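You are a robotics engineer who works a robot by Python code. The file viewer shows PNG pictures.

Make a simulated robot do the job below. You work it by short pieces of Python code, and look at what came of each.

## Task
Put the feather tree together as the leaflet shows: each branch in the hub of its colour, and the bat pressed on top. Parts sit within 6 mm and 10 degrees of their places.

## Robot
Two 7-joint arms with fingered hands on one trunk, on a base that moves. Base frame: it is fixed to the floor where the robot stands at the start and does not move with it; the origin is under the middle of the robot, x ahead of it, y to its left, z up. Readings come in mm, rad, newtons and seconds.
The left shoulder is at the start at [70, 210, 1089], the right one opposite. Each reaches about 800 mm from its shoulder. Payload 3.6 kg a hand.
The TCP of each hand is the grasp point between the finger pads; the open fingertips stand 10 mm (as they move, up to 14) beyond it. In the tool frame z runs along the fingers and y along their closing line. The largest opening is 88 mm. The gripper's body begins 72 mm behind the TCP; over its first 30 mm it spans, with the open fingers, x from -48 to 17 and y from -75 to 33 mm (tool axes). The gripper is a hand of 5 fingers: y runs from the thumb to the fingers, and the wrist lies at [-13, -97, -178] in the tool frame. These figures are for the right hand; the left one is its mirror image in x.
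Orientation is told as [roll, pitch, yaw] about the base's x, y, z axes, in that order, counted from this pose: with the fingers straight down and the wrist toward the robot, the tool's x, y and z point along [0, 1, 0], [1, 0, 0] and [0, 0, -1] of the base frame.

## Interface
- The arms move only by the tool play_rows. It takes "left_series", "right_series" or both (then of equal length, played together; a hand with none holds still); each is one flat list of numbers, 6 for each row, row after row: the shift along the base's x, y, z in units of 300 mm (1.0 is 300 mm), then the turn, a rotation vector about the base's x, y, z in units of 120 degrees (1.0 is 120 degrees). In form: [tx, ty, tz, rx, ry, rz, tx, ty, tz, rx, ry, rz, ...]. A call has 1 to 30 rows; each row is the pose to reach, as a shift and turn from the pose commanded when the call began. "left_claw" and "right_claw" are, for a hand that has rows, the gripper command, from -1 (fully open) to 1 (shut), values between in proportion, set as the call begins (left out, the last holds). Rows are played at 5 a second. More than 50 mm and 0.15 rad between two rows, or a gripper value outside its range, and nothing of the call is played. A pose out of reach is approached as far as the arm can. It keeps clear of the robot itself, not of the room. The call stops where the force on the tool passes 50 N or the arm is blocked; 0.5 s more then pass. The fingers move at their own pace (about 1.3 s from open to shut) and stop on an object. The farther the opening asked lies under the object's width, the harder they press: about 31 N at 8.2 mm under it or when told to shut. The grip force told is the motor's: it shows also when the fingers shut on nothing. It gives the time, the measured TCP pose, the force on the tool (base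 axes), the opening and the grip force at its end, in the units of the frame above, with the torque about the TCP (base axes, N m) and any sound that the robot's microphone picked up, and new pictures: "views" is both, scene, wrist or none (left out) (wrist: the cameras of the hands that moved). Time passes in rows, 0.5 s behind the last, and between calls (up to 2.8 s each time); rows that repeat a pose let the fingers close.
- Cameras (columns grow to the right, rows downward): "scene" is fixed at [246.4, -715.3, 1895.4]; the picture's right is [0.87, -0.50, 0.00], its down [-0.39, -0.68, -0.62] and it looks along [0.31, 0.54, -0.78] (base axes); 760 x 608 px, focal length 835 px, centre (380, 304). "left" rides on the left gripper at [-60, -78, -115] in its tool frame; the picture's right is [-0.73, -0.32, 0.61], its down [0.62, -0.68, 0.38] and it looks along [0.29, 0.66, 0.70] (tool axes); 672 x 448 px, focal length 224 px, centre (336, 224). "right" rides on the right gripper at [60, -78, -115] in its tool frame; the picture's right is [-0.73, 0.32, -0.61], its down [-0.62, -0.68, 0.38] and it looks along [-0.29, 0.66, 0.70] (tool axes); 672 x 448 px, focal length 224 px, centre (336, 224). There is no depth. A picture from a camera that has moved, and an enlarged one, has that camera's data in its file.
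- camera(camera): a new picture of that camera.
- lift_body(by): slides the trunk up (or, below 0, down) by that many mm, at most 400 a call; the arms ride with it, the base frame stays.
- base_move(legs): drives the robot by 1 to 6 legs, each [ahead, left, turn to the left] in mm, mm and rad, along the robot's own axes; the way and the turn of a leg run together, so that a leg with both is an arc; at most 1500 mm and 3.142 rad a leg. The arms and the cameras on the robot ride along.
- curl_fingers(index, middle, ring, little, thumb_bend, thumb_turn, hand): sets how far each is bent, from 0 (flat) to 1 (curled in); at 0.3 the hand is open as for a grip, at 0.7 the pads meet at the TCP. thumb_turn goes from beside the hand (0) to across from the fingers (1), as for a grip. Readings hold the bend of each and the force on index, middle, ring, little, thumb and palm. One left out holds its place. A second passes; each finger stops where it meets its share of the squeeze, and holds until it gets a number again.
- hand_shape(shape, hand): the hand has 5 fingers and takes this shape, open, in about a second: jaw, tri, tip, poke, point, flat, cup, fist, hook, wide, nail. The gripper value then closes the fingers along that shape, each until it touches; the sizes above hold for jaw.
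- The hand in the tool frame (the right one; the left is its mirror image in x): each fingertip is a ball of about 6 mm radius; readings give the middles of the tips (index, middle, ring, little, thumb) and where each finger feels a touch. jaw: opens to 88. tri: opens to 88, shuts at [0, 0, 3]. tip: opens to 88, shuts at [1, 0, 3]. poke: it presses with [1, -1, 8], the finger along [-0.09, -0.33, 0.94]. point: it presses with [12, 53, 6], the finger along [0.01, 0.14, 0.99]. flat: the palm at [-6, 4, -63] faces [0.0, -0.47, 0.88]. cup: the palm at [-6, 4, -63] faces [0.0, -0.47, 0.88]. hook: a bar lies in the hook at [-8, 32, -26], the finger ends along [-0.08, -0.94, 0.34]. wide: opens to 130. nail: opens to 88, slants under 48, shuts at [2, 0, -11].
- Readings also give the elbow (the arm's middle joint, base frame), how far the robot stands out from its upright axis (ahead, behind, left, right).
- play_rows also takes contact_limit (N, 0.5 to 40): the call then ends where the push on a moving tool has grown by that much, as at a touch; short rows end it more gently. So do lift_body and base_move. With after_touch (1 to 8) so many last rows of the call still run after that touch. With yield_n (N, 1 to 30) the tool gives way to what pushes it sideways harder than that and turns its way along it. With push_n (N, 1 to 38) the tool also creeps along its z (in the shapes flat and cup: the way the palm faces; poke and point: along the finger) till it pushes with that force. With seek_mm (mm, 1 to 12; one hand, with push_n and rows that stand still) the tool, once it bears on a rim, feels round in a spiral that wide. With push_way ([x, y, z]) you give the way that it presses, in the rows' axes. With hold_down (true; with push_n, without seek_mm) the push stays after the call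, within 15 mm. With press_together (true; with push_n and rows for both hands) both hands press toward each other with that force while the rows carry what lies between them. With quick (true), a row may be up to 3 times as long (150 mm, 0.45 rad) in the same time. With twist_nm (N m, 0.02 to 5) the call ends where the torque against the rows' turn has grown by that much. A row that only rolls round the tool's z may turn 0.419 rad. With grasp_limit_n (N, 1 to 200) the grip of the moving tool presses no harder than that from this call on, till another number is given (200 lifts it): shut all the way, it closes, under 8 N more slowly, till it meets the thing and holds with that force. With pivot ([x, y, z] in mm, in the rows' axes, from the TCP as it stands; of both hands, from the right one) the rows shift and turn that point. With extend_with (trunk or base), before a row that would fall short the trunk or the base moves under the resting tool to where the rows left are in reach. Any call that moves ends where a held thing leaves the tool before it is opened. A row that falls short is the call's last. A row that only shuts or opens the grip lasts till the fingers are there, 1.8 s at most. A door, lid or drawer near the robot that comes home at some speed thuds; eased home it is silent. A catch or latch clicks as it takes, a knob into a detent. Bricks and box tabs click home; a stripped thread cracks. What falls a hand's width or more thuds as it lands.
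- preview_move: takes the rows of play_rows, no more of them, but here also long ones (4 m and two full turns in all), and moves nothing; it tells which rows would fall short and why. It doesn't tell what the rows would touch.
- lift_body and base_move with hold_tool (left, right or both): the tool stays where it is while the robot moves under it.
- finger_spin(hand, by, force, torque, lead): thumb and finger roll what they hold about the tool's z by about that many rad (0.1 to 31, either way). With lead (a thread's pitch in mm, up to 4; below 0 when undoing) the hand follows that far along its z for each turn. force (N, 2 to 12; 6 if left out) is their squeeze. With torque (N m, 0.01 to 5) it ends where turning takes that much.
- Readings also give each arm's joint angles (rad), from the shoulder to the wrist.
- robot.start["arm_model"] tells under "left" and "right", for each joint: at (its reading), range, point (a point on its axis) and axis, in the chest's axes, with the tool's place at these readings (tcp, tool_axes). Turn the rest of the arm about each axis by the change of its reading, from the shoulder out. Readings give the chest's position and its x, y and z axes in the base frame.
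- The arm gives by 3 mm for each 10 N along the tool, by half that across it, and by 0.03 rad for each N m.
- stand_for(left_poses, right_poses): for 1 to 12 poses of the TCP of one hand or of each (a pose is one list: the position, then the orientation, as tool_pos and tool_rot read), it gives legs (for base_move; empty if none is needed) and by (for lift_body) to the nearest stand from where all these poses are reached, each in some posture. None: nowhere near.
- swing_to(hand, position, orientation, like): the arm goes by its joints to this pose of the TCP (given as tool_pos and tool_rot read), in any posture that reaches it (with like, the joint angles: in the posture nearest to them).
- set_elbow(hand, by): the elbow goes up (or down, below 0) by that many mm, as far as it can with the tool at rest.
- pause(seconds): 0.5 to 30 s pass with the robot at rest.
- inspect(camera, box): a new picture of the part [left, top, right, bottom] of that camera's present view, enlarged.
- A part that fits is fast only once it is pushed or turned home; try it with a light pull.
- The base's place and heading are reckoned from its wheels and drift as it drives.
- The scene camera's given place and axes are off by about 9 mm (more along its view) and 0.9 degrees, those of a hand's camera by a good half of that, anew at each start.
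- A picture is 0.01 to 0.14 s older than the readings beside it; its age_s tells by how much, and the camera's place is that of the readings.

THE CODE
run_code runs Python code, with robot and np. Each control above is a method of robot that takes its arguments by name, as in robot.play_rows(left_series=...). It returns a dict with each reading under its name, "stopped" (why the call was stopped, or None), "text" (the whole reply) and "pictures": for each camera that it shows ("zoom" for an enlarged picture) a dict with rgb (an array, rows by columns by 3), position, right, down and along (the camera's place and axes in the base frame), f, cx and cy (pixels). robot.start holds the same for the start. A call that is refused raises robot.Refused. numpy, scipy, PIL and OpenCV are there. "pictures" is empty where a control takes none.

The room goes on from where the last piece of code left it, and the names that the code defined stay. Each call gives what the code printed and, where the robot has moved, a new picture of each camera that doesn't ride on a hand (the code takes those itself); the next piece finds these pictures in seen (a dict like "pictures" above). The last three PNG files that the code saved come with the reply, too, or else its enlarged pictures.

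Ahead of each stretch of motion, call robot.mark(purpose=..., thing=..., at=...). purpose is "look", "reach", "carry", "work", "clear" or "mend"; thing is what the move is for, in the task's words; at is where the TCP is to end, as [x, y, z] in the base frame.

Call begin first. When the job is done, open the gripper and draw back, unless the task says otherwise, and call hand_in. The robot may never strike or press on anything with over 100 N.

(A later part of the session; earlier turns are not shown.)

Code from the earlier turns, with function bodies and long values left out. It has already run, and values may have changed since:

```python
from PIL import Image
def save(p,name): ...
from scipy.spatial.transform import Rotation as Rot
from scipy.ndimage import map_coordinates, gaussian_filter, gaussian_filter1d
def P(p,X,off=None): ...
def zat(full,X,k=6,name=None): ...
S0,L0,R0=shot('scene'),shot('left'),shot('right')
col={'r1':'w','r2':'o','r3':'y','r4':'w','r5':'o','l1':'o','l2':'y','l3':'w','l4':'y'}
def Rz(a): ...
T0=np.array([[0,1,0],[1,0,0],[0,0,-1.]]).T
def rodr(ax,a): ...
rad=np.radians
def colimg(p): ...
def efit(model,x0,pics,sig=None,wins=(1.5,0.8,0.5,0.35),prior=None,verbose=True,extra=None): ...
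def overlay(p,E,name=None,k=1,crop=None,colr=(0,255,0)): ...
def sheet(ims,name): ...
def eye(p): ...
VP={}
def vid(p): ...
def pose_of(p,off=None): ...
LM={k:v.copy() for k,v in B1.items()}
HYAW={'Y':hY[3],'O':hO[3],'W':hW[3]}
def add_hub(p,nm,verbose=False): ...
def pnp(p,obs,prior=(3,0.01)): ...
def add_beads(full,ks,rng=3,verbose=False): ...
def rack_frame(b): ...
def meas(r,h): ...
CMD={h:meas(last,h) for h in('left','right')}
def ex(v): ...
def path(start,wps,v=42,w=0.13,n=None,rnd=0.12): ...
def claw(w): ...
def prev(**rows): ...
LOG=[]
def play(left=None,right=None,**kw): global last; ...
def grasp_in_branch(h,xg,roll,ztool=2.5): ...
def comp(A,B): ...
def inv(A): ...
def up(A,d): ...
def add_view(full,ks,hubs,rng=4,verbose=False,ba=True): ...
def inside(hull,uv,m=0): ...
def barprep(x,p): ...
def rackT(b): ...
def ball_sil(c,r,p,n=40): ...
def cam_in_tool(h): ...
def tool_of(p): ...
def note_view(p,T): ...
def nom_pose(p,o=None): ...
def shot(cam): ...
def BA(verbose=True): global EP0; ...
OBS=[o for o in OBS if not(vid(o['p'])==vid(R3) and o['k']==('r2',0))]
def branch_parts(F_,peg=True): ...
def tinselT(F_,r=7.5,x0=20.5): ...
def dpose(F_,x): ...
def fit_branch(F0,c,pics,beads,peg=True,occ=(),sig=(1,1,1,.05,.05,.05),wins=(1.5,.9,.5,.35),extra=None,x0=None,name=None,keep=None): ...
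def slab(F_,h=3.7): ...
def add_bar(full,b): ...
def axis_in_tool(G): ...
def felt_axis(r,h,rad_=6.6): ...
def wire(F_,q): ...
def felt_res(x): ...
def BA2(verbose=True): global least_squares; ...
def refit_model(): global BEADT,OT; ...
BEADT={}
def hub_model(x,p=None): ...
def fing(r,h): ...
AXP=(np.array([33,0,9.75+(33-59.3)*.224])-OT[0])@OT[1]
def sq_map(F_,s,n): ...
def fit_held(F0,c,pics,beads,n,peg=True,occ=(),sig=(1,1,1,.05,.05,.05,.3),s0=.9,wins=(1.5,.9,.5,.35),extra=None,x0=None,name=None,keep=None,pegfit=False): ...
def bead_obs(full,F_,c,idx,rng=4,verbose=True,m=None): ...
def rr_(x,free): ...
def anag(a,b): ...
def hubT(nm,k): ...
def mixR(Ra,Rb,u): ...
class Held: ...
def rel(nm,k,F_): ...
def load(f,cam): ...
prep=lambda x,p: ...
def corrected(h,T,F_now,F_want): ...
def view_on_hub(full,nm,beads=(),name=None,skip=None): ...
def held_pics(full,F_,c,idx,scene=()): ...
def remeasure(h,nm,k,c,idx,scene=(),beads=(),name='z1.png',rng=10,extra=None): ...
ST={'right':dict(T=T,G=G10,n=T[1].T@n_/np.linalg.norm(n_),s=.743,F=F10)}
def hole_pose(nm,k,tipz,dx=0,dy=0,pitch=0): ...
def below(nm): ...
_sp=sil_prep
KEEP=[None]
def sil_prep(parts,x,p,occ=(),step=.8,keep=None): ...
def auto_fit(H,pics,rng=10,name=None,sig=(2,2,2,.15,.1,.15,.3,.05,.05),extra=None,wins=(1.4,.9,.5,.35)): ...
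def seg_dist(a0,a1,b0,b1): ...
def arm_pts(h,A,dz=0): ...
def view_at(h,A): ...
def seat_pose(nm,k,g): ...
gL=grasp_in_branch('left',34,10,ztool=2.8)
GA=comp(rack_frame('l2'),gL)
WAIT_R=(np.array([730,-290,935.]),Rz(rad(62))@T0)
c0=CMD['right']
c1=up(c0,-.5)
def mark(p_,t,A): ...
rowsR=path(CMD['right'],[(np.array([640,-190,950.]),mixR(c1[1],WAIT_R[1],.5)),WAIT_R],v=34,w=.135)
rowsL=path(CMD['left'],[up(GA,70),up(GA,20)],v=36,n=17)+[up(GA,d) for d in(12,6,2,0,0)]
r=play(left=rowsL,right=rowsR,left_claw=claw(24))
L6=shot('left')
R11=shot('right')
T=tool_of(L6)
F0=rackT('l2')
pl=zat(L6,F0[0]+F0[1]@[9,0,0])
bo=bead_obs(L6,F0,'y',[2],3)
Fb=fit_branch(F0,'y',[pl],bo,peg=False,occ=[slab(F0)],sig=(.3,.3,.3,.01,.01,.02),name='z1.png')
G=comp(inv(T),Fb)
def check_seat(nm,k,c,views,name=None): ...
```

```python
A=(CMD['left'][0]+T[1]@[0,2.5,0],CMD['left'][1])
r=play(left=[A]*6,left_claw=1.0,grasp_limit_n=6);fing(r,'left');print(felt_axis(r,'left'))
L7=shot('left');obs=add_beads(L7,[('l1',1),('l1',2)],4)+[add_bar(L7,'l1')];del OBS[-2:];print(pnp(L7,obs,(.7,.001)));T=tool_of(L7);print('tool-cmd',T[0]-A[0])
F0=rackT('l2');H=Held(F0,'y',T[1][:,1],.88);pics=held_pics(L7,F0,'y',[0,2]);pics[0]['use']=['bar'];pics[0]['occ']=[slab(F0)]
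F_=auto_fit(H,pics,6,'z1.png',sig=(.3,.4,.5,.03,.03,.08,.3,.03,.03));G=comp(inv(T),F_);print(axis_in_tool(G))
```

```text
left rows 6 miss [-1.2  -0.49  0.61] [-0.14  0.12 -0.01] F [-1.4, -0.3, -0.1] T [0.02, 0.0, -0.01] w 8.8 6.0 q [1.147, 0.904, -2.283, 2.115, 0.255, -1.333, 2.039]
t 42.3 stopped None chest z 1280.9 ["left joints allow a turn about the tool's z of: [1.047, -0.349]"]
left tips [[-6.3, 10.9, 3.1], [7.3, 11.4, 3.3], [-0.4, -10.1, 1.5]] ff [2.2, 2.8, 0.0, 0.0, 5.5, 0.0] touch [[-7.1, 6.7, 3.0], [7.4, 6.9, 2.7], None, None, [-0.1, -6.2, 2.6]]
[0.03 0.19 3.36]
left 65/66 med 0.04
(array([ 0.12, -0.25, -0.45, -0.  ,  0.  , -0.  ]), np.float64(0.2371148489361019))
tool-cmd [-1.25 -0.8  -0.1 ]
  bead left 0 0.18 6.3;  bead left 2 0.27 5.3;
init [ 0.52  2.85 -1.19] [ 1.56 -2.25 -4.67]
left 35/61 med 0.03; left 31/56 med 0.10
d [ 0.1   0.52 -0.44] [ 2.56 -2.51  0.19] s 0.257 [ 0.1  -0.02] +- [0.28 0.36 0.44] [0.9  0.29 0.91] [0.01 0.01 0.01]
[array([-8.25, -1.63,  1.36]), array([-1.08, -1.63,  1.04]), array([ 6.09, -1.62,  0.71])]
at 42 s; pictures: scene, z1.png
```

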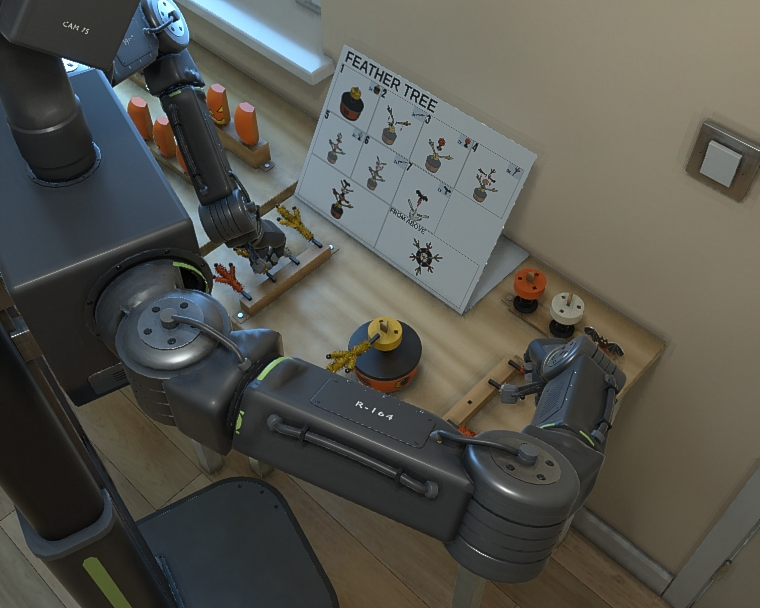

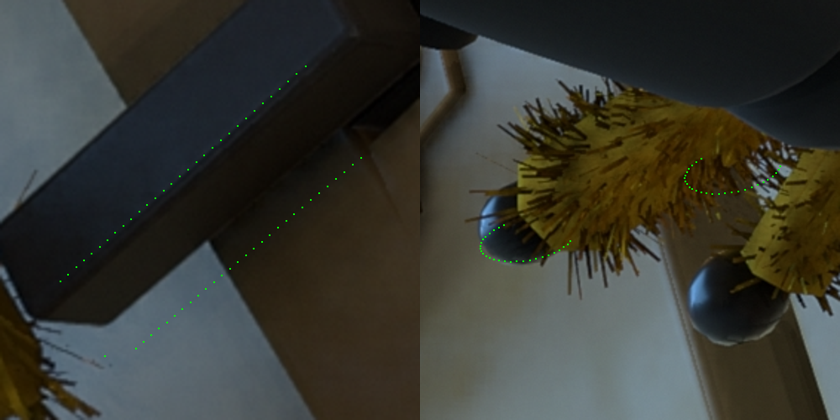

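```python
G=comp(inv(T),rackT('l2'));ST['left']=dict(T=T,G=G,n=np.array([0,1.,0]),s=.76)
def carry_rows(h,T,G,Fe,mids,lift=(1.5,5,11,18,26),v=30,w=.11):
    c0=CMD[h];off=c0[0]-T[0];Gi=inv(G);Fs=comp(T,G);rows=[up(c0,d) for d in lift]
    wp=[(np.array(p_,float),mixR(Fs[1],Fe[1],u)) for p_,u in mids]+[Fe]
    W_=[comp(w_,Gi) for w_ in wp];W_=[(a+off*.5,b) for a,b in W_]
    return rows+path(rows[-1],W_,v=v,w=w)+[W_[-1]]
Fe=up(hubT('Y',2),15.1+6)
rows=carry_rows('left',T,G,Fe,[((570,130,868),.15),((628,-15,898),.9)]);print(len(rows));prev(left=rows);
```

```text
17
every row is in reach
left fingertips at the last pose, as now bent (base frame): [[650.0, -17.0, 891.0], [653.0, -3.0, 894.0], [646.0, -2.0, 952.0], [648.0, 6.0, 959.0], [631.0, -7.0, 897.0]]
at 42 s; pictures: scene
```

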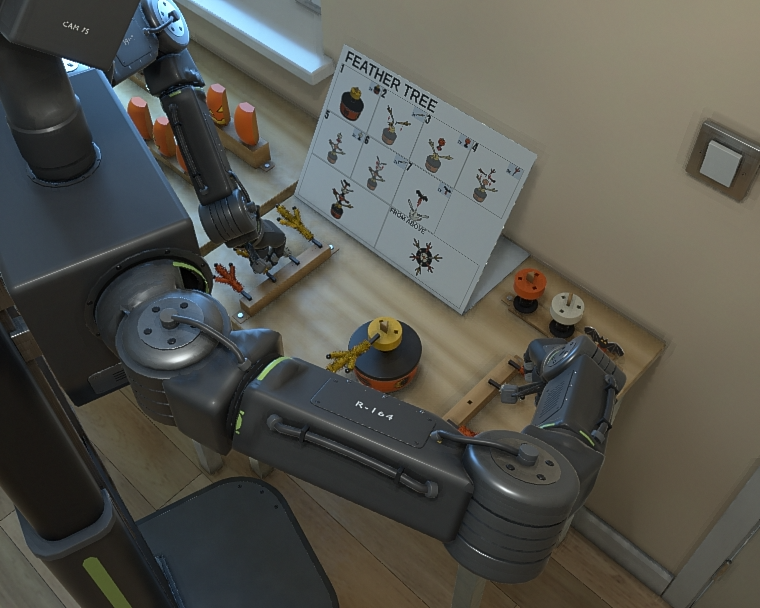

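```python
mark('carry','yellow branch',seat_pose('Y',2,gL))
r=play(left=rows);fing(r,'left')
L8=shot('left');view_on_hub(L8,'Y',[('l4',1),('l4',2),('l3',0)]);T=tool_of(L8);F0=comp(T,G);print('tool-cmd',T[0]-CMD['left'][0])
R12=shot('right');view_on_hub(R12,'Y',[('r1',0),('r2',1),('r2',2)])
H=Held(F0,'y',T[1][:,1],.76)
pics=held_pics(L8,F0,'y',[0,2])
for full in (S0,R12):
    q=zat(full,F0[0]+F0[1]@[5,0,-4]);q['use']=['L'];pics.append(q)
sheet([overlay(q,H.prep(np.zeros(9),q)(np.zeros(9)),crop=1.8).resize((420,420)) for q in pics],'z1.png')
```

```text
left rows 17 miss [-1.66 -2.02  1.21] [0.15 0.23 0.23] F [-0.4, 0.5, -0.2] T [0.02, -0.03, 0.01] w 8.8 6.0 q [1.576, 0.206, -2.25, 1.967, 0.805, -1.269, 1.815]
t 46.0 stopped None chest z 1280.1 ["left joints allow a turn about the tool's z of: [1.047, -1.222]"]
left tips [[-6.8, 8.5, 1.4], [8.5, 10.2, 2.5], [-0.4, -10.1, 1.5]] ff [2.2, 2.1, 0.0, 0.0, 4.1, 0.0] touch [[-7.7, 4.5, 2.0], [7.9, 6.3, 1.9], None, None, [0.4, -5.0, 2.1]]
view [-0.38  0.03 -0.52] [-0.01  0.01  0.01] inl 102 beads 1
tool-cmd [-2.05 -1.5  -0.03]
view [-0.14 -0.43 -0.17] [0.04 0.   0.06] inl 60 beads 3
at 46 s; pictures: scene, z1.png
```

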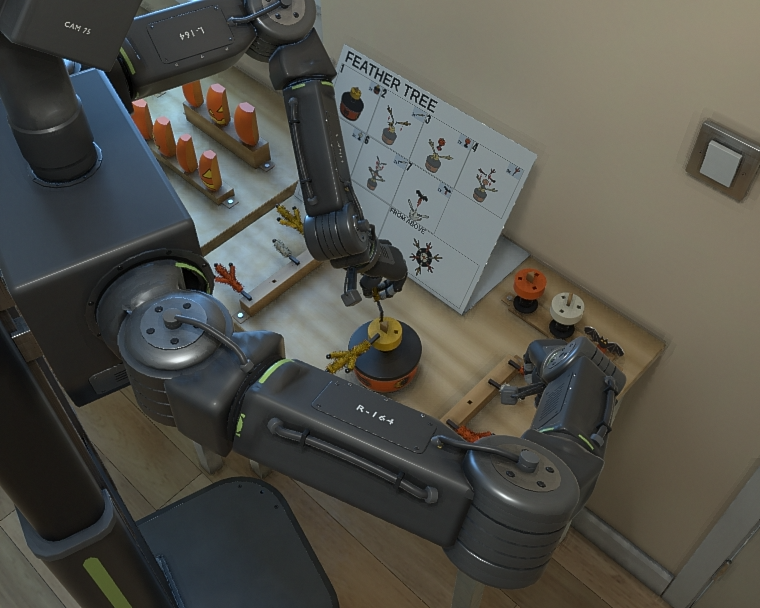

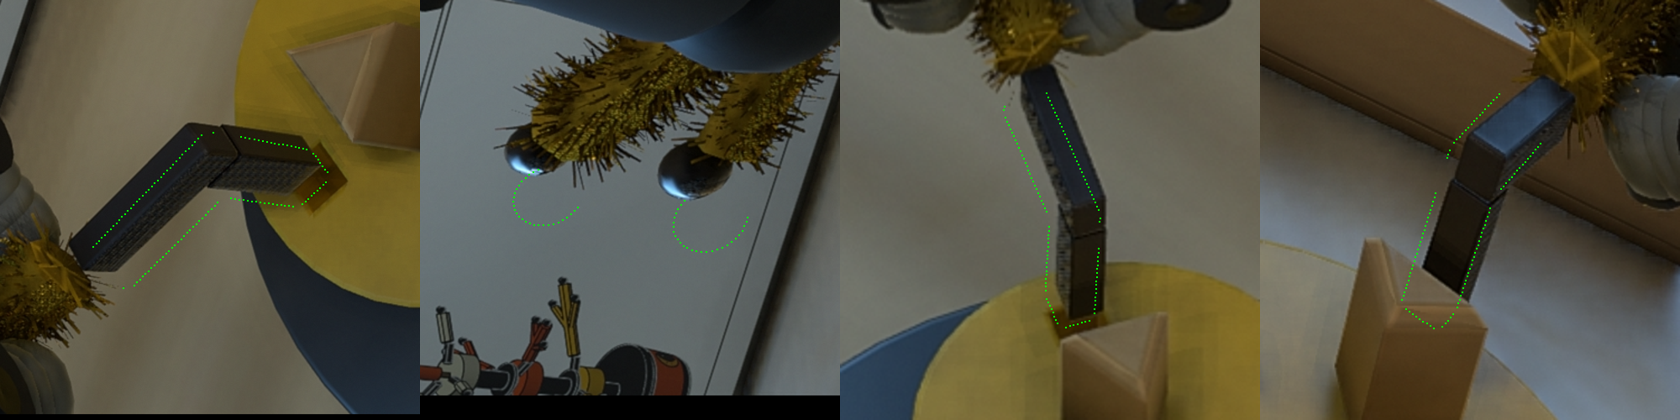

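```python
def coarse(H,pics,sd0=(.6,1.5,1.2,.06,.06,.06,.06),it=7,N=1500,seed=0):
    rng=np.random.default_rng(seed);F_,m,mi=H.maps(np.zeros(9));D=[]
    for q in pics:
        E=H.prep(np.zeros(9),q)(np.zeros(9));uv=P(q,E[:,0]);tg=P(q,E[:,0]+.2*E[:,1])-uv;tg/=np.linalg.norm(tg,axis=1)[:,None];n=np.c_[-tg[:,1],tg[:,0]]
        sc=q['f']/np.median((E[:,0]-eye(q))@pose_of(q)[1][:,2]);Xb=(mi(E[:,0])-F_[0])@F_[1]-AXP;c=colimg(q);D.append((q,Xb[::2],n[::2],sc,np.log(.6*c[0]+.4*c[1])))
    c0=F_[0]+F_[1]@AXP;sd0=np.array(sd0);mu=np.zeros(7);Cv=np.diag(sd0**2)
    for k in range(it):
        Y=rng.multivariate_normal(mu,Cv,N);R=F_[1]@Rot.from_rotvec(Y[:,3:6]).as_matrix();tot=-0.006*((Y/sd0)**2).sum(1);d=[1.2,1.0,.8,.7,.6,.5,.4][min(k,6)]
        for q,Xb,n,sc,I in D:
            V=np.einsum('nij,mj->nmi',R,Xb);V=V+(V@H.n0)[...,None]*H.n0*(H.s0+Y[:,6]-1)[:,None,None]+(c0+Y[:,:3]@F_[1].T)[:,None];uv=P(q,V)
            Ib=gaussian_filter(I,d*sc*.4);val=lambda u:map_coordinates(Ib,[u[...,1]-.5,u[...,0]-.5],order=1,mode='nearest')
            tot=tot+np.tanh((val(uv+n*d*sc)-val(uv-n*d*sc))/.15).mean(1)
        el=Y[np.argsort(-tot)[:N//25]];mu=el.mean(0);Cv=np.cov(el.T)*1.3+np.diag((sd0*.03)**2)
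    Rr=ex(mu[3:6]);x=np.r_[mu[:3]+AXP-Rr@AXP,mu[3:6],mu[6],0,0];print('coarse',mu[:3],np.degrees(mu[3:6]),mu[6].round(2),'score',round(tot.max()/len(D),2));return x
def auto_fit(H,pics,rng=None,name=None,sig=(2,2,2,.15,.1,.15,.3,.05,.03),extra=None,wins=(.9,.6,.4,.3),sd0=(.6,1.5,1.2,.06,.06,.06,.06)):
    x0=coarse(H,pics,sd0)
    ex_=lambda x:np.r_[(dpose(H.F0,x)[0]+dpose(H.F0,x)[1]@AXP-(H.F0[0]+H.F0[1]@AXP))/1.5,extra(x) if extra else []]
    return H.fit(pics,x0,sig=sig,wins=wins,name=name,extra=ex_)
def tri_peg(nm):
    c=LM[nm,'c'];a=HYAW[nm]+(np.pi/3 if nm=='Y' else 0)
    return np.array([c+Rz(a+k*2*np.pi/3)@[r_,0,z] for k in range(3) for r_,z in((10.6,0),(10.6,16),(8,18.5))])
def pin(nm):c=LM[nm,'c'];return np.array([c+[3.4*np.cos(t),3.4*np.sin(t),z] for t in np.arange(8)*np.pi/4 for z in(0,31)])
def occ_for(q,nm,F_):
    c=LM[nm,'c'];e=(eye(q)-F_[0])[:2]
    return [pin(nm) if nm=='W' else tri_peg(nm)] if e@(c-F_[0])[:2]>0 and np.linalg.norm(e)>.35*(eye(q)-F_[0])[2] and np.linalg.norm(eye(q)-c)>200 else []
for q in pics[2:]:q['occ']=occ_for(q,'Y',F0)
def store(h,T,H,F_,pics):
    n=H.n0+H.x[7]*H.e1+H.x[8]*H.e2;ST[h]=dict(T=T,G=comp(inv(T),F_),n=T[1].T@n/np.linalg.norm(n),s=H.s0+H.x[6],F=F_,pics=pics,H=H);print('axis',axis_in_tool(ST[h]['G']))
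F_=auto_fit(H,pics,name='z1.png');rel('Y',2,F_);store('left',T,H,F_,pics)
```

```text
coarse [-0.08 -2.66  1.4 ] [-3.43  2.39 -5.32] -0.09 score 0.92
left 106/117 med 0.07; left 34/56 med 0.12; scene 83/108 med 0.11; right 70/81 med 0.06
d [-0.54 -0.85  2.52] [-2.2   1.89 -3.84] s 0.695 [ 0.03 -0.03] +- [0.06 0.25 0.07] [0.35 0.16 0.5 ] [0.01 0.02 0.01]
origin [-1.88  0.22 23.56] tip [-2.35 -0.29  8.48] rot [-2.    1.74 -3.6 ]
axis [array([-8.06,  0.65, -0.1 ]), array([-0.9 ,  1.09,  0.05]), array([6.26, 1.53, 0.19])]
at 46 s; pictures: z1.png
```

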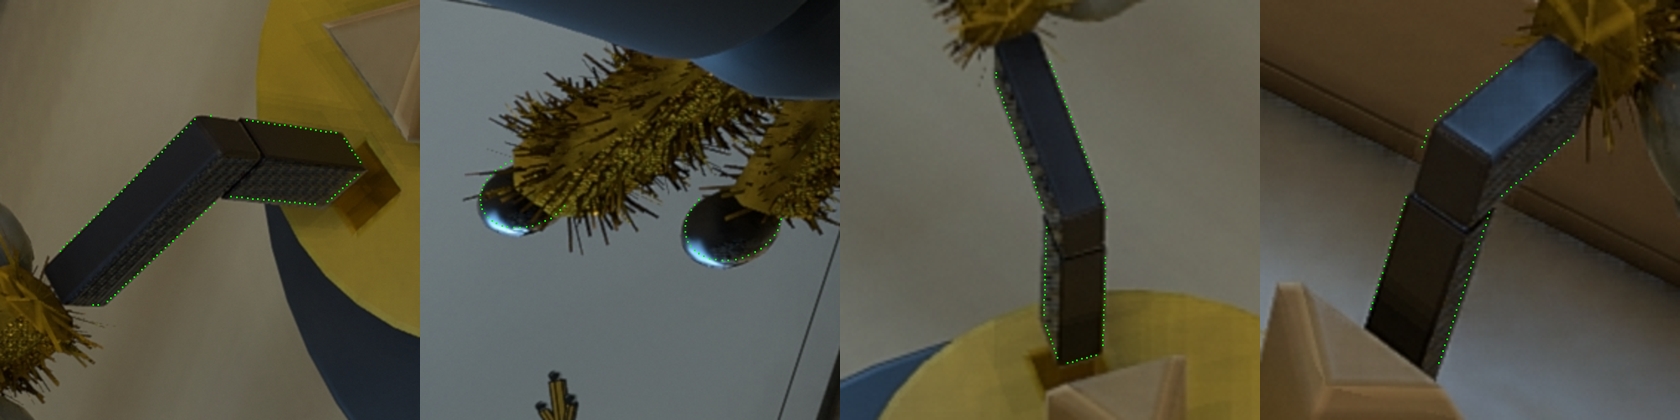

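```python
def dip(h,nm,k,zs=(4,2,.5,-1.2,-3,-3),dx=.1,dy=None):
    S=ST[h];dy=(.2 if h=='right' else -.2) if dy is None else dy
    W_=[corrected(h,S['T'],S['F'],hole_pose(nm,k,z,dx=dx,dy=dy)) for z in zs]
    rows=[((CMD[h][0]+W_[0][0])/2,mixR(CMD[h][1],W_[0][1],.5))]+W_
    r=play(**{h:rows});fing(r,h)
def measure(h,nm,k,c,idx,beads=(),scene=(['L'],),other=None,obeads=(),name='z1.png',sd0=(.6,1.5,1.2,.06,.06,.06,.06),inhole=False):
    S=ST[h];KEEP[0]=below(nm) if inhole else None
    full=shot(h);view_on_hub(full,nm,beads);T=tool_of(full);F0=comp(T,S['G']);H=Held(F0,c,T[1]@S['n'],S['s']);pics=held_pics(full,F0,c,idx)
    views=[(S0,u) for u in scene]
    if other:
        fo=shot('left' if h=='right' else 'right')
        if vid(fo) not in VP:view_on_hub(fo,nm,obeads)
        views+=[(fo,u) for u in other]
    for f_,u in views:
        q=zat(f_,F0[0]+F0[1]@([5,0,-4] if u[0] in('L','bar') else BEADT[c][u].mean(0)));q['use']=u;q['occ']=occ_for(q,nm,F0);pics.append(q)
    F_=auto_fit(H,pics,name=name,sd0=sd0);D=rel(nm,k,F_);store(h,T,H,F_,pics);print('tool-cmd',T[0]-CMD[h][0]);KEEP[0]=None;return D
dip('left','Y',2)
OB=[('r1',0),('r2',1),('r2',2)]
D=measure('left','Y',2,'y',[0,2],[('l4',1),('l4',2),('l3',0)],other=[['L']],obeads=OB,inhole=True,sd0=(.4,.6,.6,.04,.04,.04,.03))
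```

```text
left rows 7 miss [-1.59 -1.32  1.35] [0.16 0.27 0.15] F [-0.8, 0.8, 0.1] T [-0.02, 0.01, -0.05] w 8.8 5.8 q [1.546, 0.18, -2.239, 1.908, 0.867, -1.295, 1.808]
t 47.6 stopped None chest z 1280.1 ["left joints allow a turn about the tool's z of: [1.047, -1.047]"]
left tips [[-6.8, 8.5, 1.4], [8.5, 10.2, 2.5], [0.1, -8.9, 2.1]] ff [2.2, 2.1, 0.1, 0.0, 4.3, 0.0] touch [[-6.3, 5.2, 2.1], [7.7, 5.8, 1.2], None, None, [-0.5, -5.4, 2.5]]
view [-0.54 -0.44  0.01] [-0.03  0.08 -0.03] inl 98 beads 2
view [-0.17 -0.4  -0.16] [0.04 0.   0.06] inl 62 beads 3
coarse [-0.35  0.03 -0.12] [-0.02 -0.81  0.18] -0.01 score 0.93
left 93/96 med 0.03; left 38/56 med 0.13; scene 82/87 med 0.06; right 39/41 med 0.02
d [ 0.06 -0.07 -0.24] [ 0.86 -0.4   0.23] s 0.691 [-0.01 -0.01] +- [0.07 0.27 0.09] [0.5  0.15 0.59] [0.01 0.02 0.01]
origin [-0.37 -0.43 12.51] tip [-0.27 -0.15 -2.59] rot [ 1.07 -0.35  0.01]
axis [array([-8.08,  0.75, -0.05]), array([-0.92,  1.18,  0.04]), array([6.24, 1.6 , 0.14])]
tool-cmd [-1.83 -2.07  0.59]
at 48 s; pictures: scene, z1.png
```

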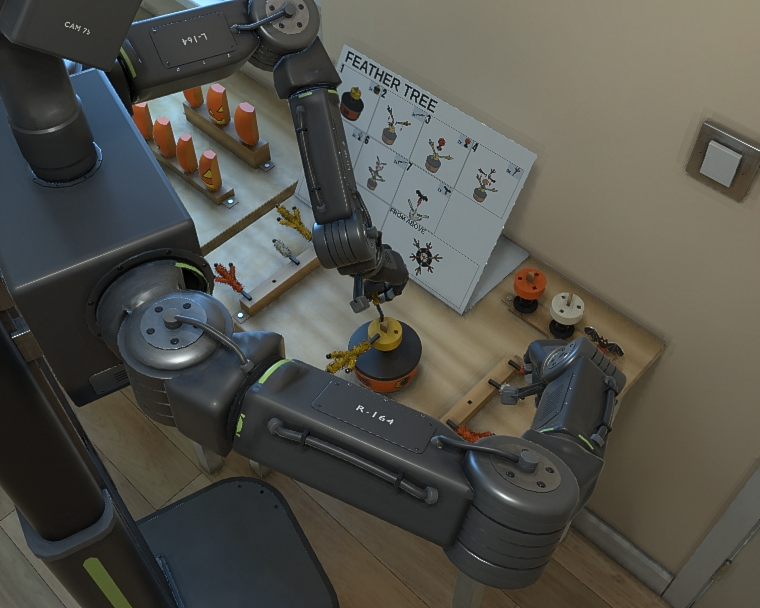

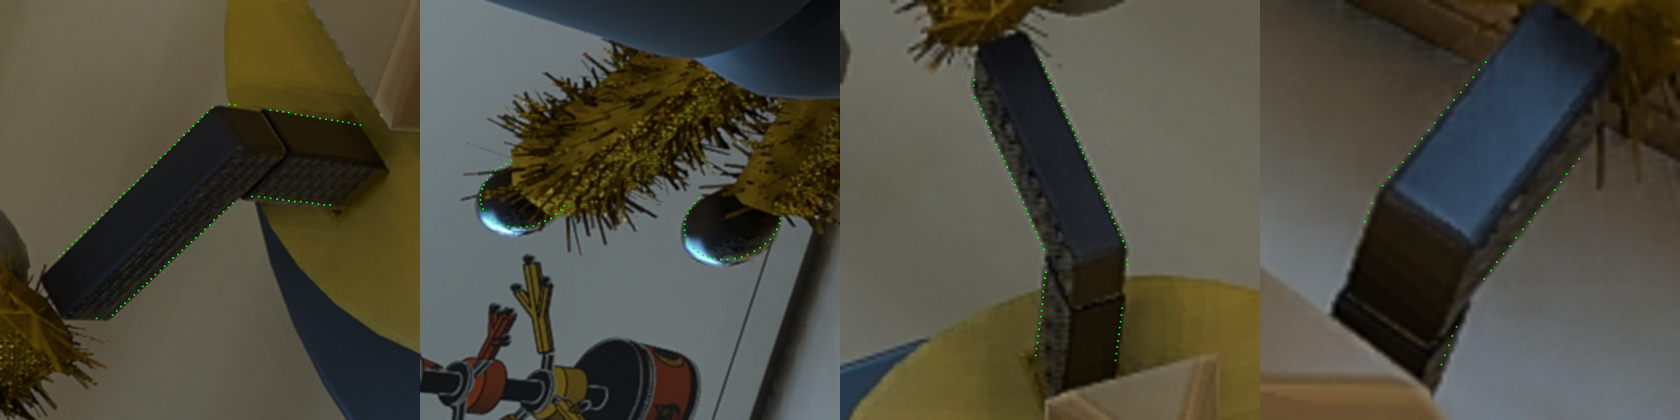

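```python
def home(h,nm,k,D,extra=.7):
    Hh=hubT(nm,k);A=(CMD[h][0]+Hh[1]@np.r_[-np.clip(D[0][:2],-.6,.6)*.6,0],CMD[h][1]);d=D[0][2]+extra
    r=play(**{h:[up(A,-d*u) for u in(.15,.42,.7,.9,1)]},contact_limit=4);fing(r,h);return r
r=home('left','Y',2,D)
D=measure('left','Y',2,'y',[0,2],[('l4',1),('l4',2),('l3',0)],inhole=True,sd0=(.4,.6,.6,.04,.04,.04,.03))
```

```text
left rows 5 miss [-1.58 -0.69  0.66] [0.11 0.33 0.05] F [-1.8, -1.8, 1.4] T [0.0, 0.01, -0.01] w 8.4 6.0 q [1.511, 0.178, -2.255, 1.878, 0.838, -1.279, 1.81]
t 49.7 stopped None chest z 1280.2 ["left joints allow a turn about the tool's z of: [1.047, -1.047]"]
left tips [[-7.1, 8.0, 2.4], [8.5, 9.3, 1.5], [0.1, -8.9, 2.1]] ff [0.6, 1.9, 0.1, 0.0, 4.0, 0.0] touch [[-6.8, 5.5, 1.1], [8.1, 7.3, 2.1], None, None, [0.2, -5.9, 0.6]]
view [-0.1   0.13 -0.74] [ 0.04  0.03 -0.04] inl 99 beads 2
coarse [ 0.24 -0.37  0.45] [0.39 4.32 0.11] 0.09 score 0.83
left 59/60 med 0.02; left 31/56 med 0.14; scene 55/55 med 0.03
d [-0.22 -0.37  2.57] [-0.86  3.72 -1.15] s 0.951 [-0.01  0.  ] +- [0.22 0.11 0.19] [0.36 0.13 0.19] [0.01 0.05 0.03]
origin [0.32 0.12 0.93] tip [ -0.59   0.17 -14.14] rot [ 0.14  3.44 -1.17]
axis [array([-7.66,  1.36, -1.02]), array([-0.53,  2.  , -0.5 ]), array([6.59, 2.64, 0.02])]
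tool-cmd [-2.37 -1.23 -0.38]
at 50 s; pictures: scene, z1.png
```

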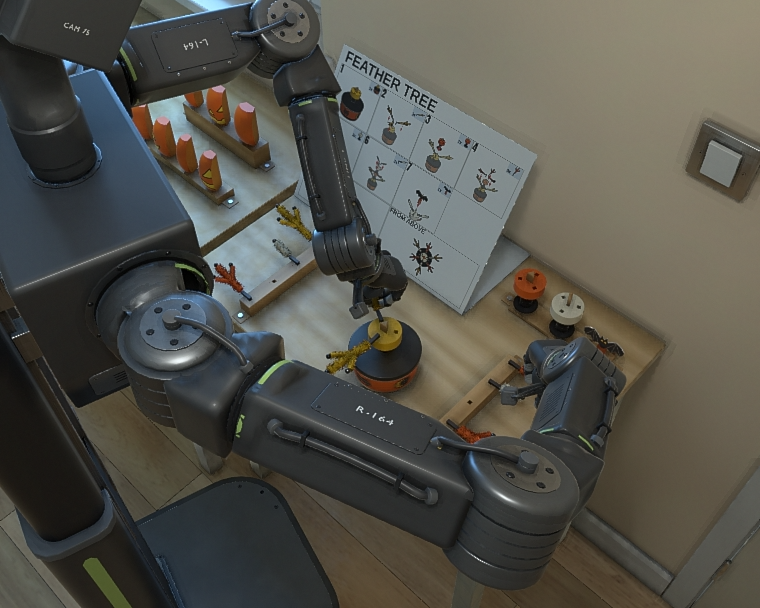

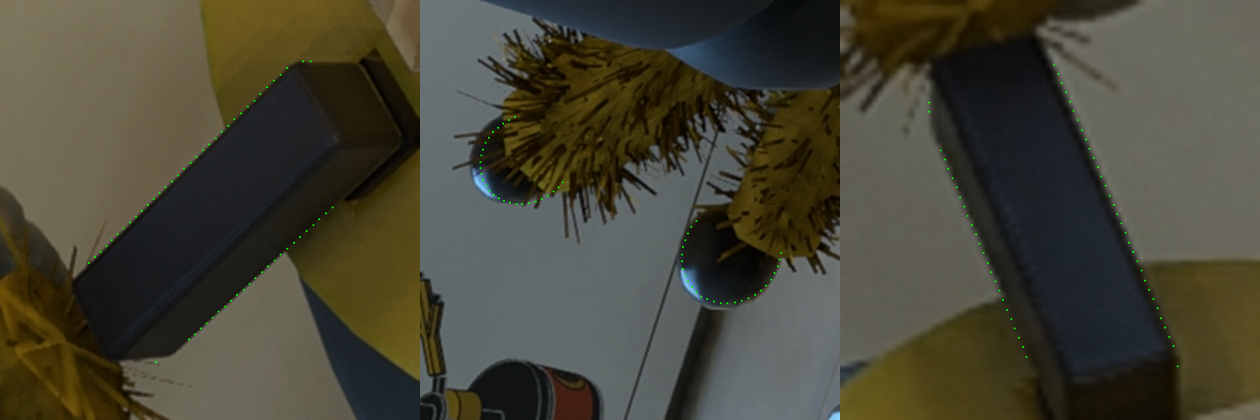

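```python
def release(h,thing,w=26,rise=40):
    c=CMD[h];mark('clear',thing,up(c,rise));return play(**{h:[c,c,up(c,6),up(c,rise/2),up(c,rise)],h+'_claw':claw(w)})
def sh(A,d):return A[0]+np.asarray(d,float),A[1]
CMD['left']=sh(CMD['left'],[-1.7,-1.3,0.1])   # my record of the commanded pose was off by this much
r=release('left','yellow branch',24)
GA=comp(rack_frame('l4'),gL);mark('reach','yellow branch',GA)
rows=path(CMD['left'],[(np.array([642,110,915.]),mixR(CMD['left'][1],GA[1],.5)),up(GA,55),up(GA,18)],v=36)+[up(GA,d) for d in(9,3,0,0)]
r=play(left=rows);fing(r,'left')
def at_rack(h,b,nb,bi):
    """where the stem lies in the open hand"""
    full=shot(h);n0=len(OBS);obs=add_beads(full,nb,4);del OBS[n0:];obs+=[add_bar(full,b)];print('pnp',len(obs),pnp(full,obs,(.7,.001)));T=tool_of(full);F0=rackT(b)
    pl=zat(full,F0[0]+F0[1]@[9,0,0]);bo=bead_obs(full,F0,col[b],bi,3)
    Fb=fit_branch(F0,col[b],[pl],bo,peg=False,occ=[slab(F0)],sig=(.3,.3,.3,.01,.01,.02));G=comp(inv(T),Fb);ax=axis_in_tool(G);print(ax,'tool-cmd',T[0]-CMD[h][0])
    zat(full,F0[0]+F0[1]@[35,0,5],k=2.5,name='z1.png');return T,G,ax
T,G,ax=at_rack('left','l4',[('l3',0),('l1',1),('l1',2)],[2])
check_seat('Y',2,'y',[(S0,[['bar'],[0,1,2]])],'z2.png');
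```

```text
left rows 5 miss [-0.58  1.91  0.56] [0.11 0.27 0.17] F [-0.1, 0.5, -0.1] T [-0.02, 0.0, -0.01] w 24.0 0.0 q [1.588, 0.204, -2.211, 1.96, 0.901, -1.321, 1.796]
t 52.7 stopped None chest z 1285.9 ["left joints allow a turn about the tool's z of: [1.047, -1.047]"]
left rows 14 miss [-1.67  1.32 -0.01] [ 0.26  0.01 -0.16] F [-0.6, -0.6, 0.4] T [-0.03, 0.04, -0.01] w 24.0 0.1 q [1.206, 0.885, -2.159, 1.82, 0.447, -1.101, 1.782]
t 56.3 stopped None chest z 1285.4 ["left joints allow a turn about the tool's z of: [0.873, -1.571]"]
left tips [[-8.1, 18.1, 2.7], [8.1, 17.1, 4.3], [0.1, -19.1, 2.3]] ff [0.0, 0.0, 0.1, 0.0, 0.0, 0.1] touch None
left 59/75 med 0.06
pnp 2 (array([ 0.51, -0.74,  0.67,  0.  , -0.  , -0.  ]), np.float64(0.08490954400838291))
bead left 2 0.26 (array([1.48, 1.47]), np.float64(3.98), np.float64(0.75))
left 54/71 med 0.03
d [-0.03 -0.03  0.01] [0.19 0.12 0.23] +- [0.15 0.13 0.23] [0.43 0.2  0.17] extra [0.08 0.09]
[array([-8.68,  0.77,  2.33]), array([-1.51,  0.75,  2.36]), array([5.66, 0.73, 2.4 ])] tool-cmd [-1.01  0.25  0.06]
coarse [ 0.01 -0.34  0.26] [ 1.13  1.64 -0.32] -0.01 score 0.95
scene 67/68 med 0.03; scene 82/84 med 0.06
d [ 0.16 -0.16  0.48] [ 0.51  1.05 -0.3 ] s 1.0 [ 0. -0.] +- [0.4  0.14 0.58] [0.26 0.24 0.1 ] [0. 0. 0.]
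origin [ 0.37 -0.16  0.48] tip [ -0.17  -0.02 -14.61] rot [ 0.51  2.05 -0.3 ]
at 56 s; pictures: scene, z1.png, z2.png
```

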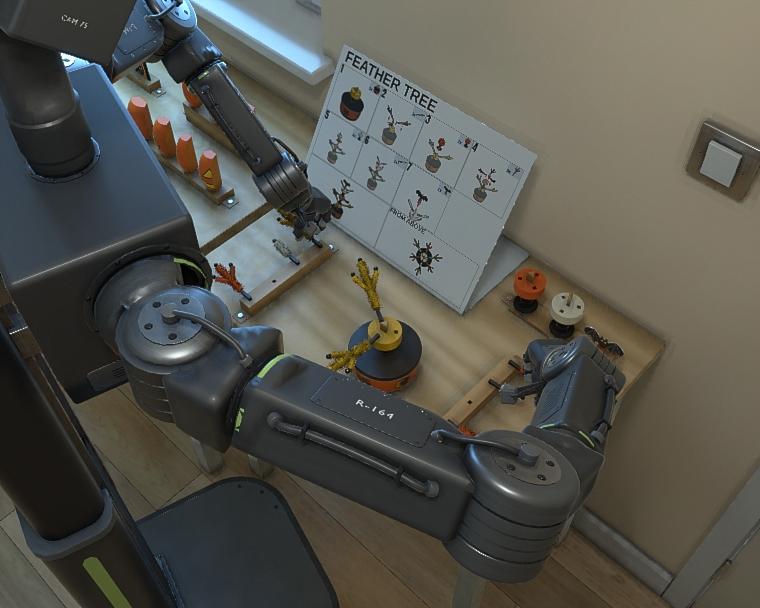

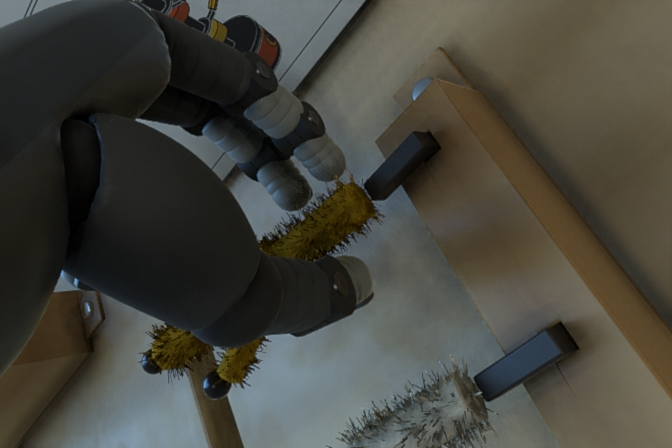

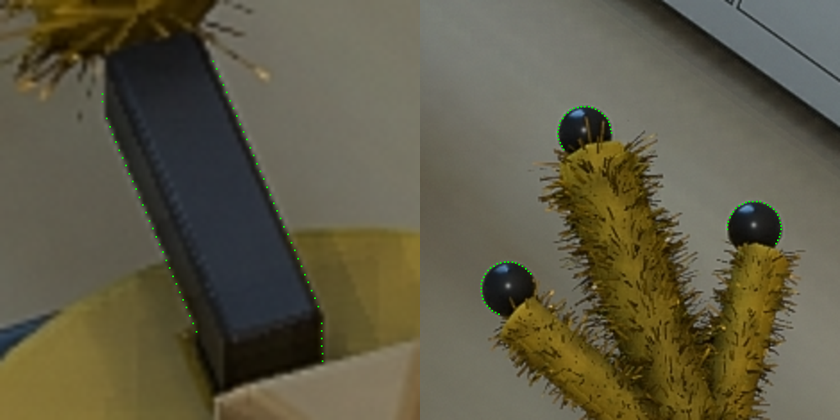

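```python
def grip(h,T,ax,b,n=5,force=6,yt=0.,zt=3.0):
    d=T[1]@[0,ax[1][1]-yt,ax[1][2]-zt];A=sh(CMD[h],d)
    r=play(**{h:[A]*n,h+'_claw':1.0},grasp_limit_n=force);fing(r,h);print('felt',felt_axis(r,h))
    T2=sh(T,d);G=comp(inv(T2),rackT(b));ST[h]=dict(T=T2,G=G,n=np.array([0,1.,0]),s=.72);return T2,G
T,G=grip('left',T,ax,'l4')
Fe=up(hubT('Y',1),15.1+5)
rows=carry_rows('left',T,G,Fe,[((660,170,895),.12),((668,40,930),.55),((652,-76,912),.93)],v=32,w=.135);print(len(rows));prev(left=rows);
```

```text
left rows 5 miss [-1.72  1.18  1.1 ] [ 0.26  0.01 -0.16] F [-0.6, 0.3, -0.1] T [0.03, 0.02, 0.01] w 10.0 5.6 q [1.208, 0.885, -2.155, 1.819, 0.45, -1.101, 1.778]
t 58.3 stopped None chest z 1285.4 ["left joints allow a turn about the tool's z of: [0.873, -1.571]"]
left tips [[-8.2, 9.3, 3.0], [8.4, 7.8, 3.4], [-0.3, -12.6, 1.9]] ff [1.9, 3.0, 0.0, 0.0, 5.1, 0.0] touch [[-8.2, 5.1, 2.9], [8.1, 4.1, 2.9], None, None, [0.1, -8.5, 2.3]]
felt [ 0.03 -1.95  2.66]
28
every row is in reach
left fingertips at the last pose, as now bent (base frame): [[658.0, -92.0, 891.0], [670.0, -102.0, 895.0], [671.0, -98.0, 954.0], [677.0, -103.0, 961.0], [676.0, -81.0, 898.0]]
at 58 s; pictures: scene
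```

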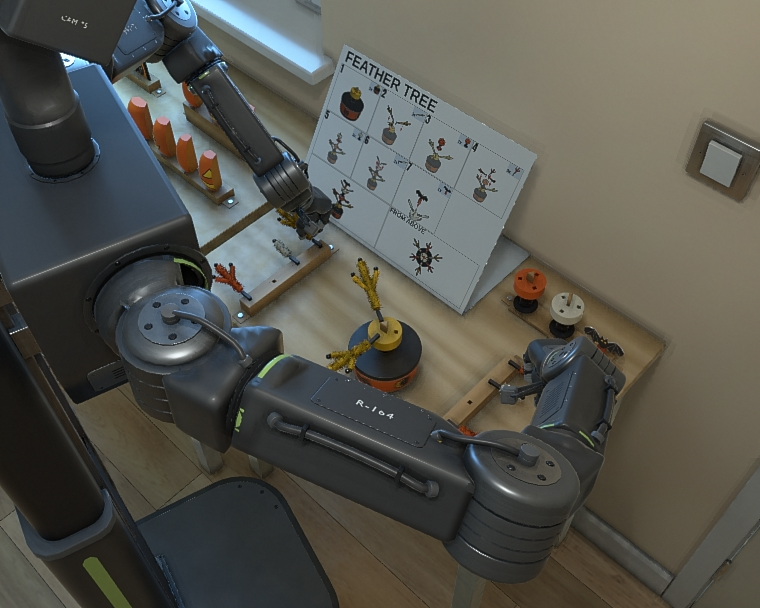

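```python
mark('carry','yellow branch',seat_pose('Y',1,gL))
r=play(left=rows);fing(r,'left')
D=measure('left','Y',1,'y',[0,2],[('r5',1),('r5',2),('r2',2)],scene=(['L'],[0,1,2]),other=[['L']],obeads=OB)
```

```text
left rows 28 miss [ 1.23 -0.49 -0.78] [0.01 0.16 0.08] F [0.0, 0.3, -0.4] T [0.0, 0.03, 0.01] w 9.7 5.8 q [1.405, 0.291, -2.011, 1.553, 1.82, -0.658, -1.292]
t 65.1 stopped None chest z 1289.2 ["left joints allow a turn about the tool's z of: [2.618, -0.349]"]
left tips [[-8.2, 9.3, 3.0], [8.8, 6.9, 3.5], [-0.3, -11.0, 2.4]] ff [1.7, 3.0, 0.0, 0.0, 4.7, 0.1] touch [[-8.1, 3.5, 2.6], [7.8, 2.8, 3.0], None, None, [0.5, -5.7, 2.2]]
view [-0.09  2.44  0.18] [-0.04 -0.1  -0.  ] inl 82 beads 1
view [-0.05  0.17 -0.35] [0.03 0.01 0.08] inl 48 beads 3
coarse [ 0.57 -0.16  0.45] [-5.22 -1.28  3.77] 0.03 score 0.55
left 111/120 med 0.06; left 39/56 med 0.12; scene 14/121 med 0.48; scene 35/84 med 0.28; right 39/138 med 0.16
d [ 1.27 -2.86 -1.04] [ 0.19 -1.43  4.  ] s 0.688 [-0.11 -0.02] +- [0.04 0.08 0.06] [0.24 0.07 0.15] [0.   0.01 0.01]
origin [ 1.27 -0.57 18.58] tip [ 1.65 -0.54  3.49] rot [ 0.05 -1.42  4.04]
axis [array([-7.78,  1.28,  3.35]), array([-0.63,  0.78,  3.27]), array([6.53, 0.28, 3.19])]
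tool-cmd [ 1.06  1.88 -0.46]
at 65 s; pictures: scene
```

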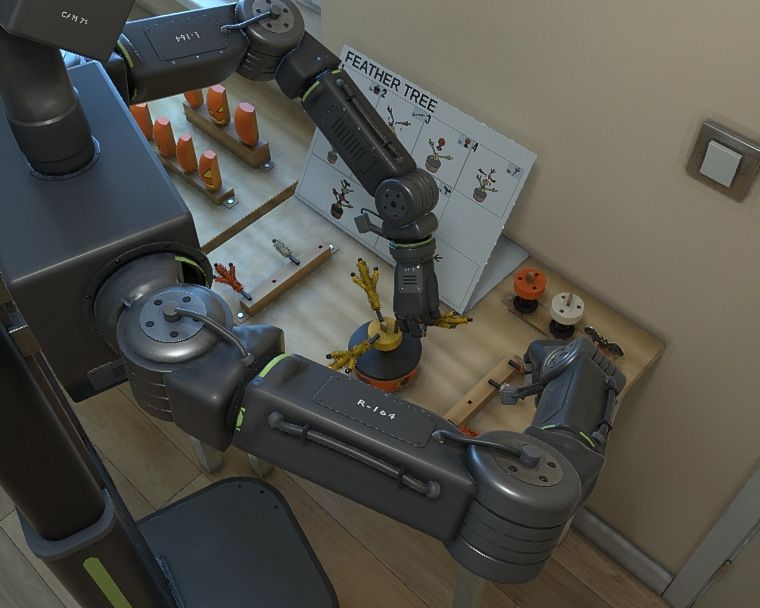

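```python
def sheet(ims,name):
    n=len(ims);cols=n if n<=3 else (n+1)//2;w=max(i.size[0] for i in ims);h=max(i.size[1] for i in ims);o=Image.new('RGB',(w*cols,h*((n+cols-1)//cols)))
    for k,i in enumerate(ims):o.paste(i,(w*(k%cols),h*(k//cols)))
    o.save(name)
S=ST['left'];H=S['H'];sheet([overlay(p,H.prep(H.x,p)(H.x),crop=1.6).resize((450,450)) for p in S['pics']],'z1.png')
ph=zat(shot('left'),LM['Y','c'],k=4.5);overlay(ph,hub_model([*LM['Y','c'],HYAW['Y'],26.02,17.03,6.4]),'z2.png',k=1.5);
```

```text
at 65 s; pictures: z1.png, z2.png
```

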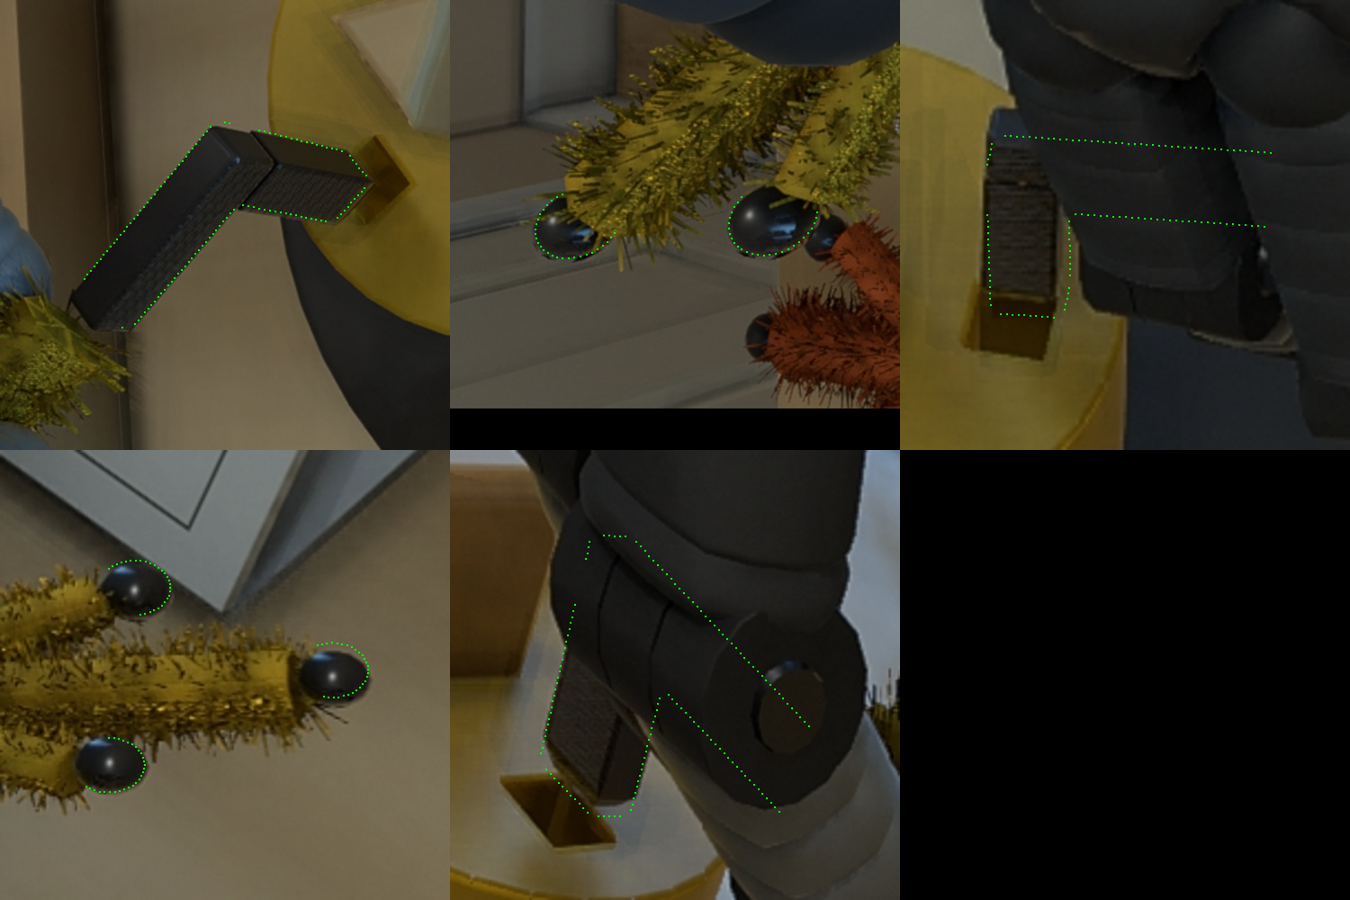

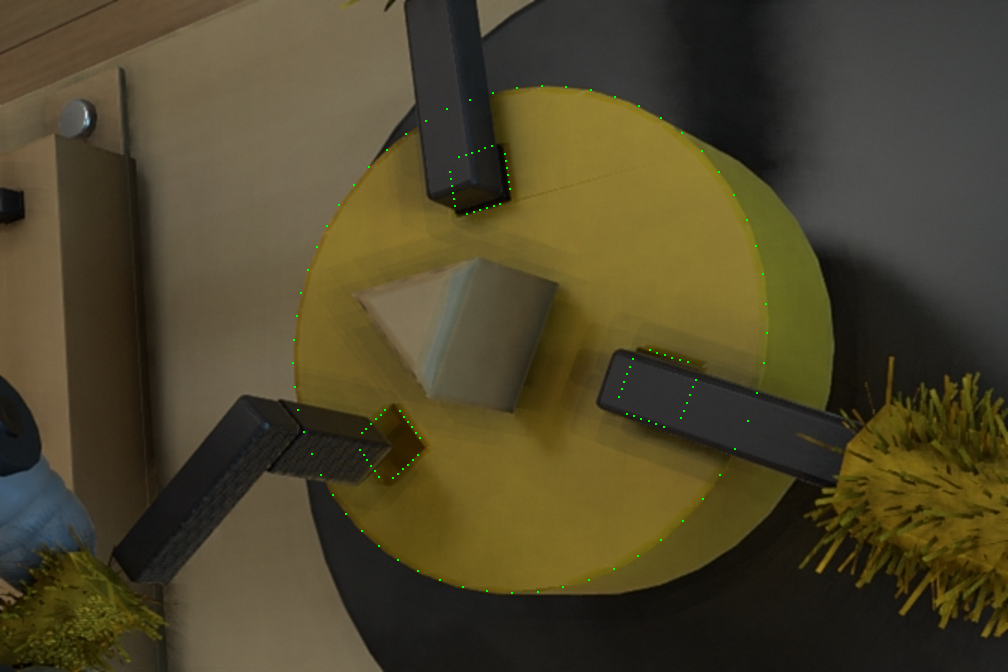

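```python
def hub_now(nm,fulls,name=None):
    pp=[zat(f_,LM[nm,'c'],k=6 if f_['cam']=='scene' else 4.5) for f_ in fulls]
    for q in pp:
        x=efit(hub_model,[*LM[nm,'c'],HYAW[nm],26.02,17.03,6.4],[q],sig=np.array([3,3,.01,.05,.01,.01,.01]),wins=(2,1,.5,.35));print('  shift',x[:3]-LM[nm,'c'],np.degrees(x[3]-HYAW[nm]))
    if name:sheet([overlay(q,hub_model([*LM[nm,'c'],HYAW[nm],26.02,17.03,6.4]),crop=1.3) for q in pp],name)
R13=shot('right');VP.pop(vid(R13),None);n0=len(OBS);obs=add_beads(R13,[('r1',0),('r2',0),('r2',1),('r2',2),('r5',0),('r5',1)],3);del OBS[n0:];print(pnp(R13,obs,(.7,.001)))
hub_now('Y',[S0,R13],'z1.png')
```

```text
(array([-0.16,  0.25, -0.25,  0.  , -0.  , -0.  ]), np.float64(0.08539873034854395))
scene 65/132 med 0.09
  shift [-0.04  0.01 -0.  ] -0.04814801630945392
right 67/132 med 0.08
  shift [-0.05  0.1   0.  ] 0.10451178154044428
at 65 s; pictures: z1.png
```

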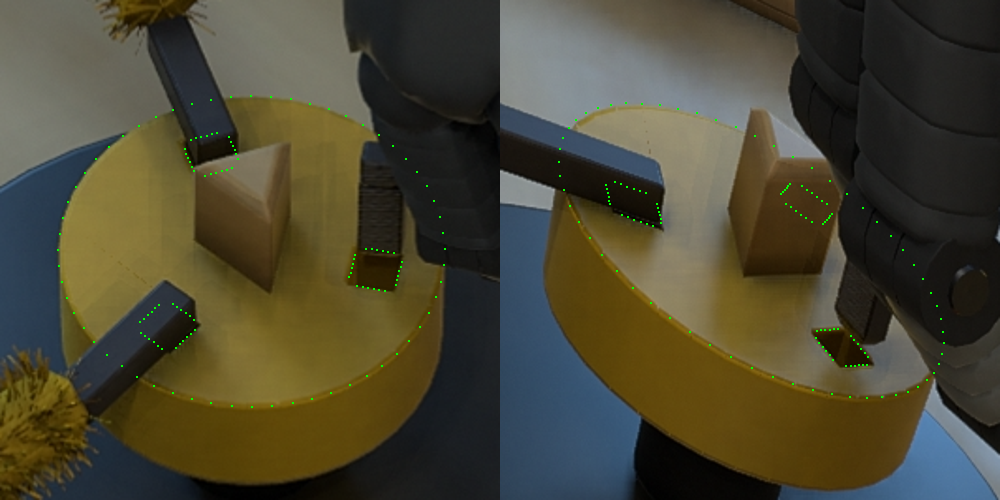

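```python
def sil_prep(parts,x,p,occ=(),step=.8,keep=None):
    ks=[k for k in(keep,KEEP[0],p.get('keep')) if k];return _sp(parts,x,p,occ,step,(lambda X:all(k(X) for k in ks)) if ks else None)
S=ST['left'];pics=S['pics'];zt=LM['Y','c'][2]
pics[2]['keep']=lambda X:X[2]<zt+15;pics[4]['keep']=lambda X:X[2]<zt+9
H=Held(S['F'],'y',S['T'][1]@S['n'],S['s']);F_=auto_fit(H,pics,name='z1.png',sd0=(.6,.8,.8,.03,.02,.02,.02));D=rel('Y',1,F_);store('left',S['T'],H,F_,pics)
```

```text
coarse [-0.43  0.34  0.94] [ 0.61  0.83 -0.39] 0.01 score 0.77
left 113/120 med 0.04; left 27/56 med 0.23; scene 24/35 med 0.05; scene 43/84 med 0.19; right 5/27 med 0.46
d [-0.51  0.99  1.77] [-0.23  1.21 -0.65] s 0.689 [0.02 0.02] +- [0.03 0.08 0.08] [0.26 0.07 0.15] [0.   0.01 0.01]
origin [ 0.65  0.37 20.34] tip [0.71 0.32 5.24] rot [-0.21 -0.22  3.39]
axis [array([-7.91,  0.37,  2.2 ]), array([-0.75, -0.03,  2.25]), array([ 6.41, -0.44,  2.31])]
at 65 s; pictures: z1.png
```

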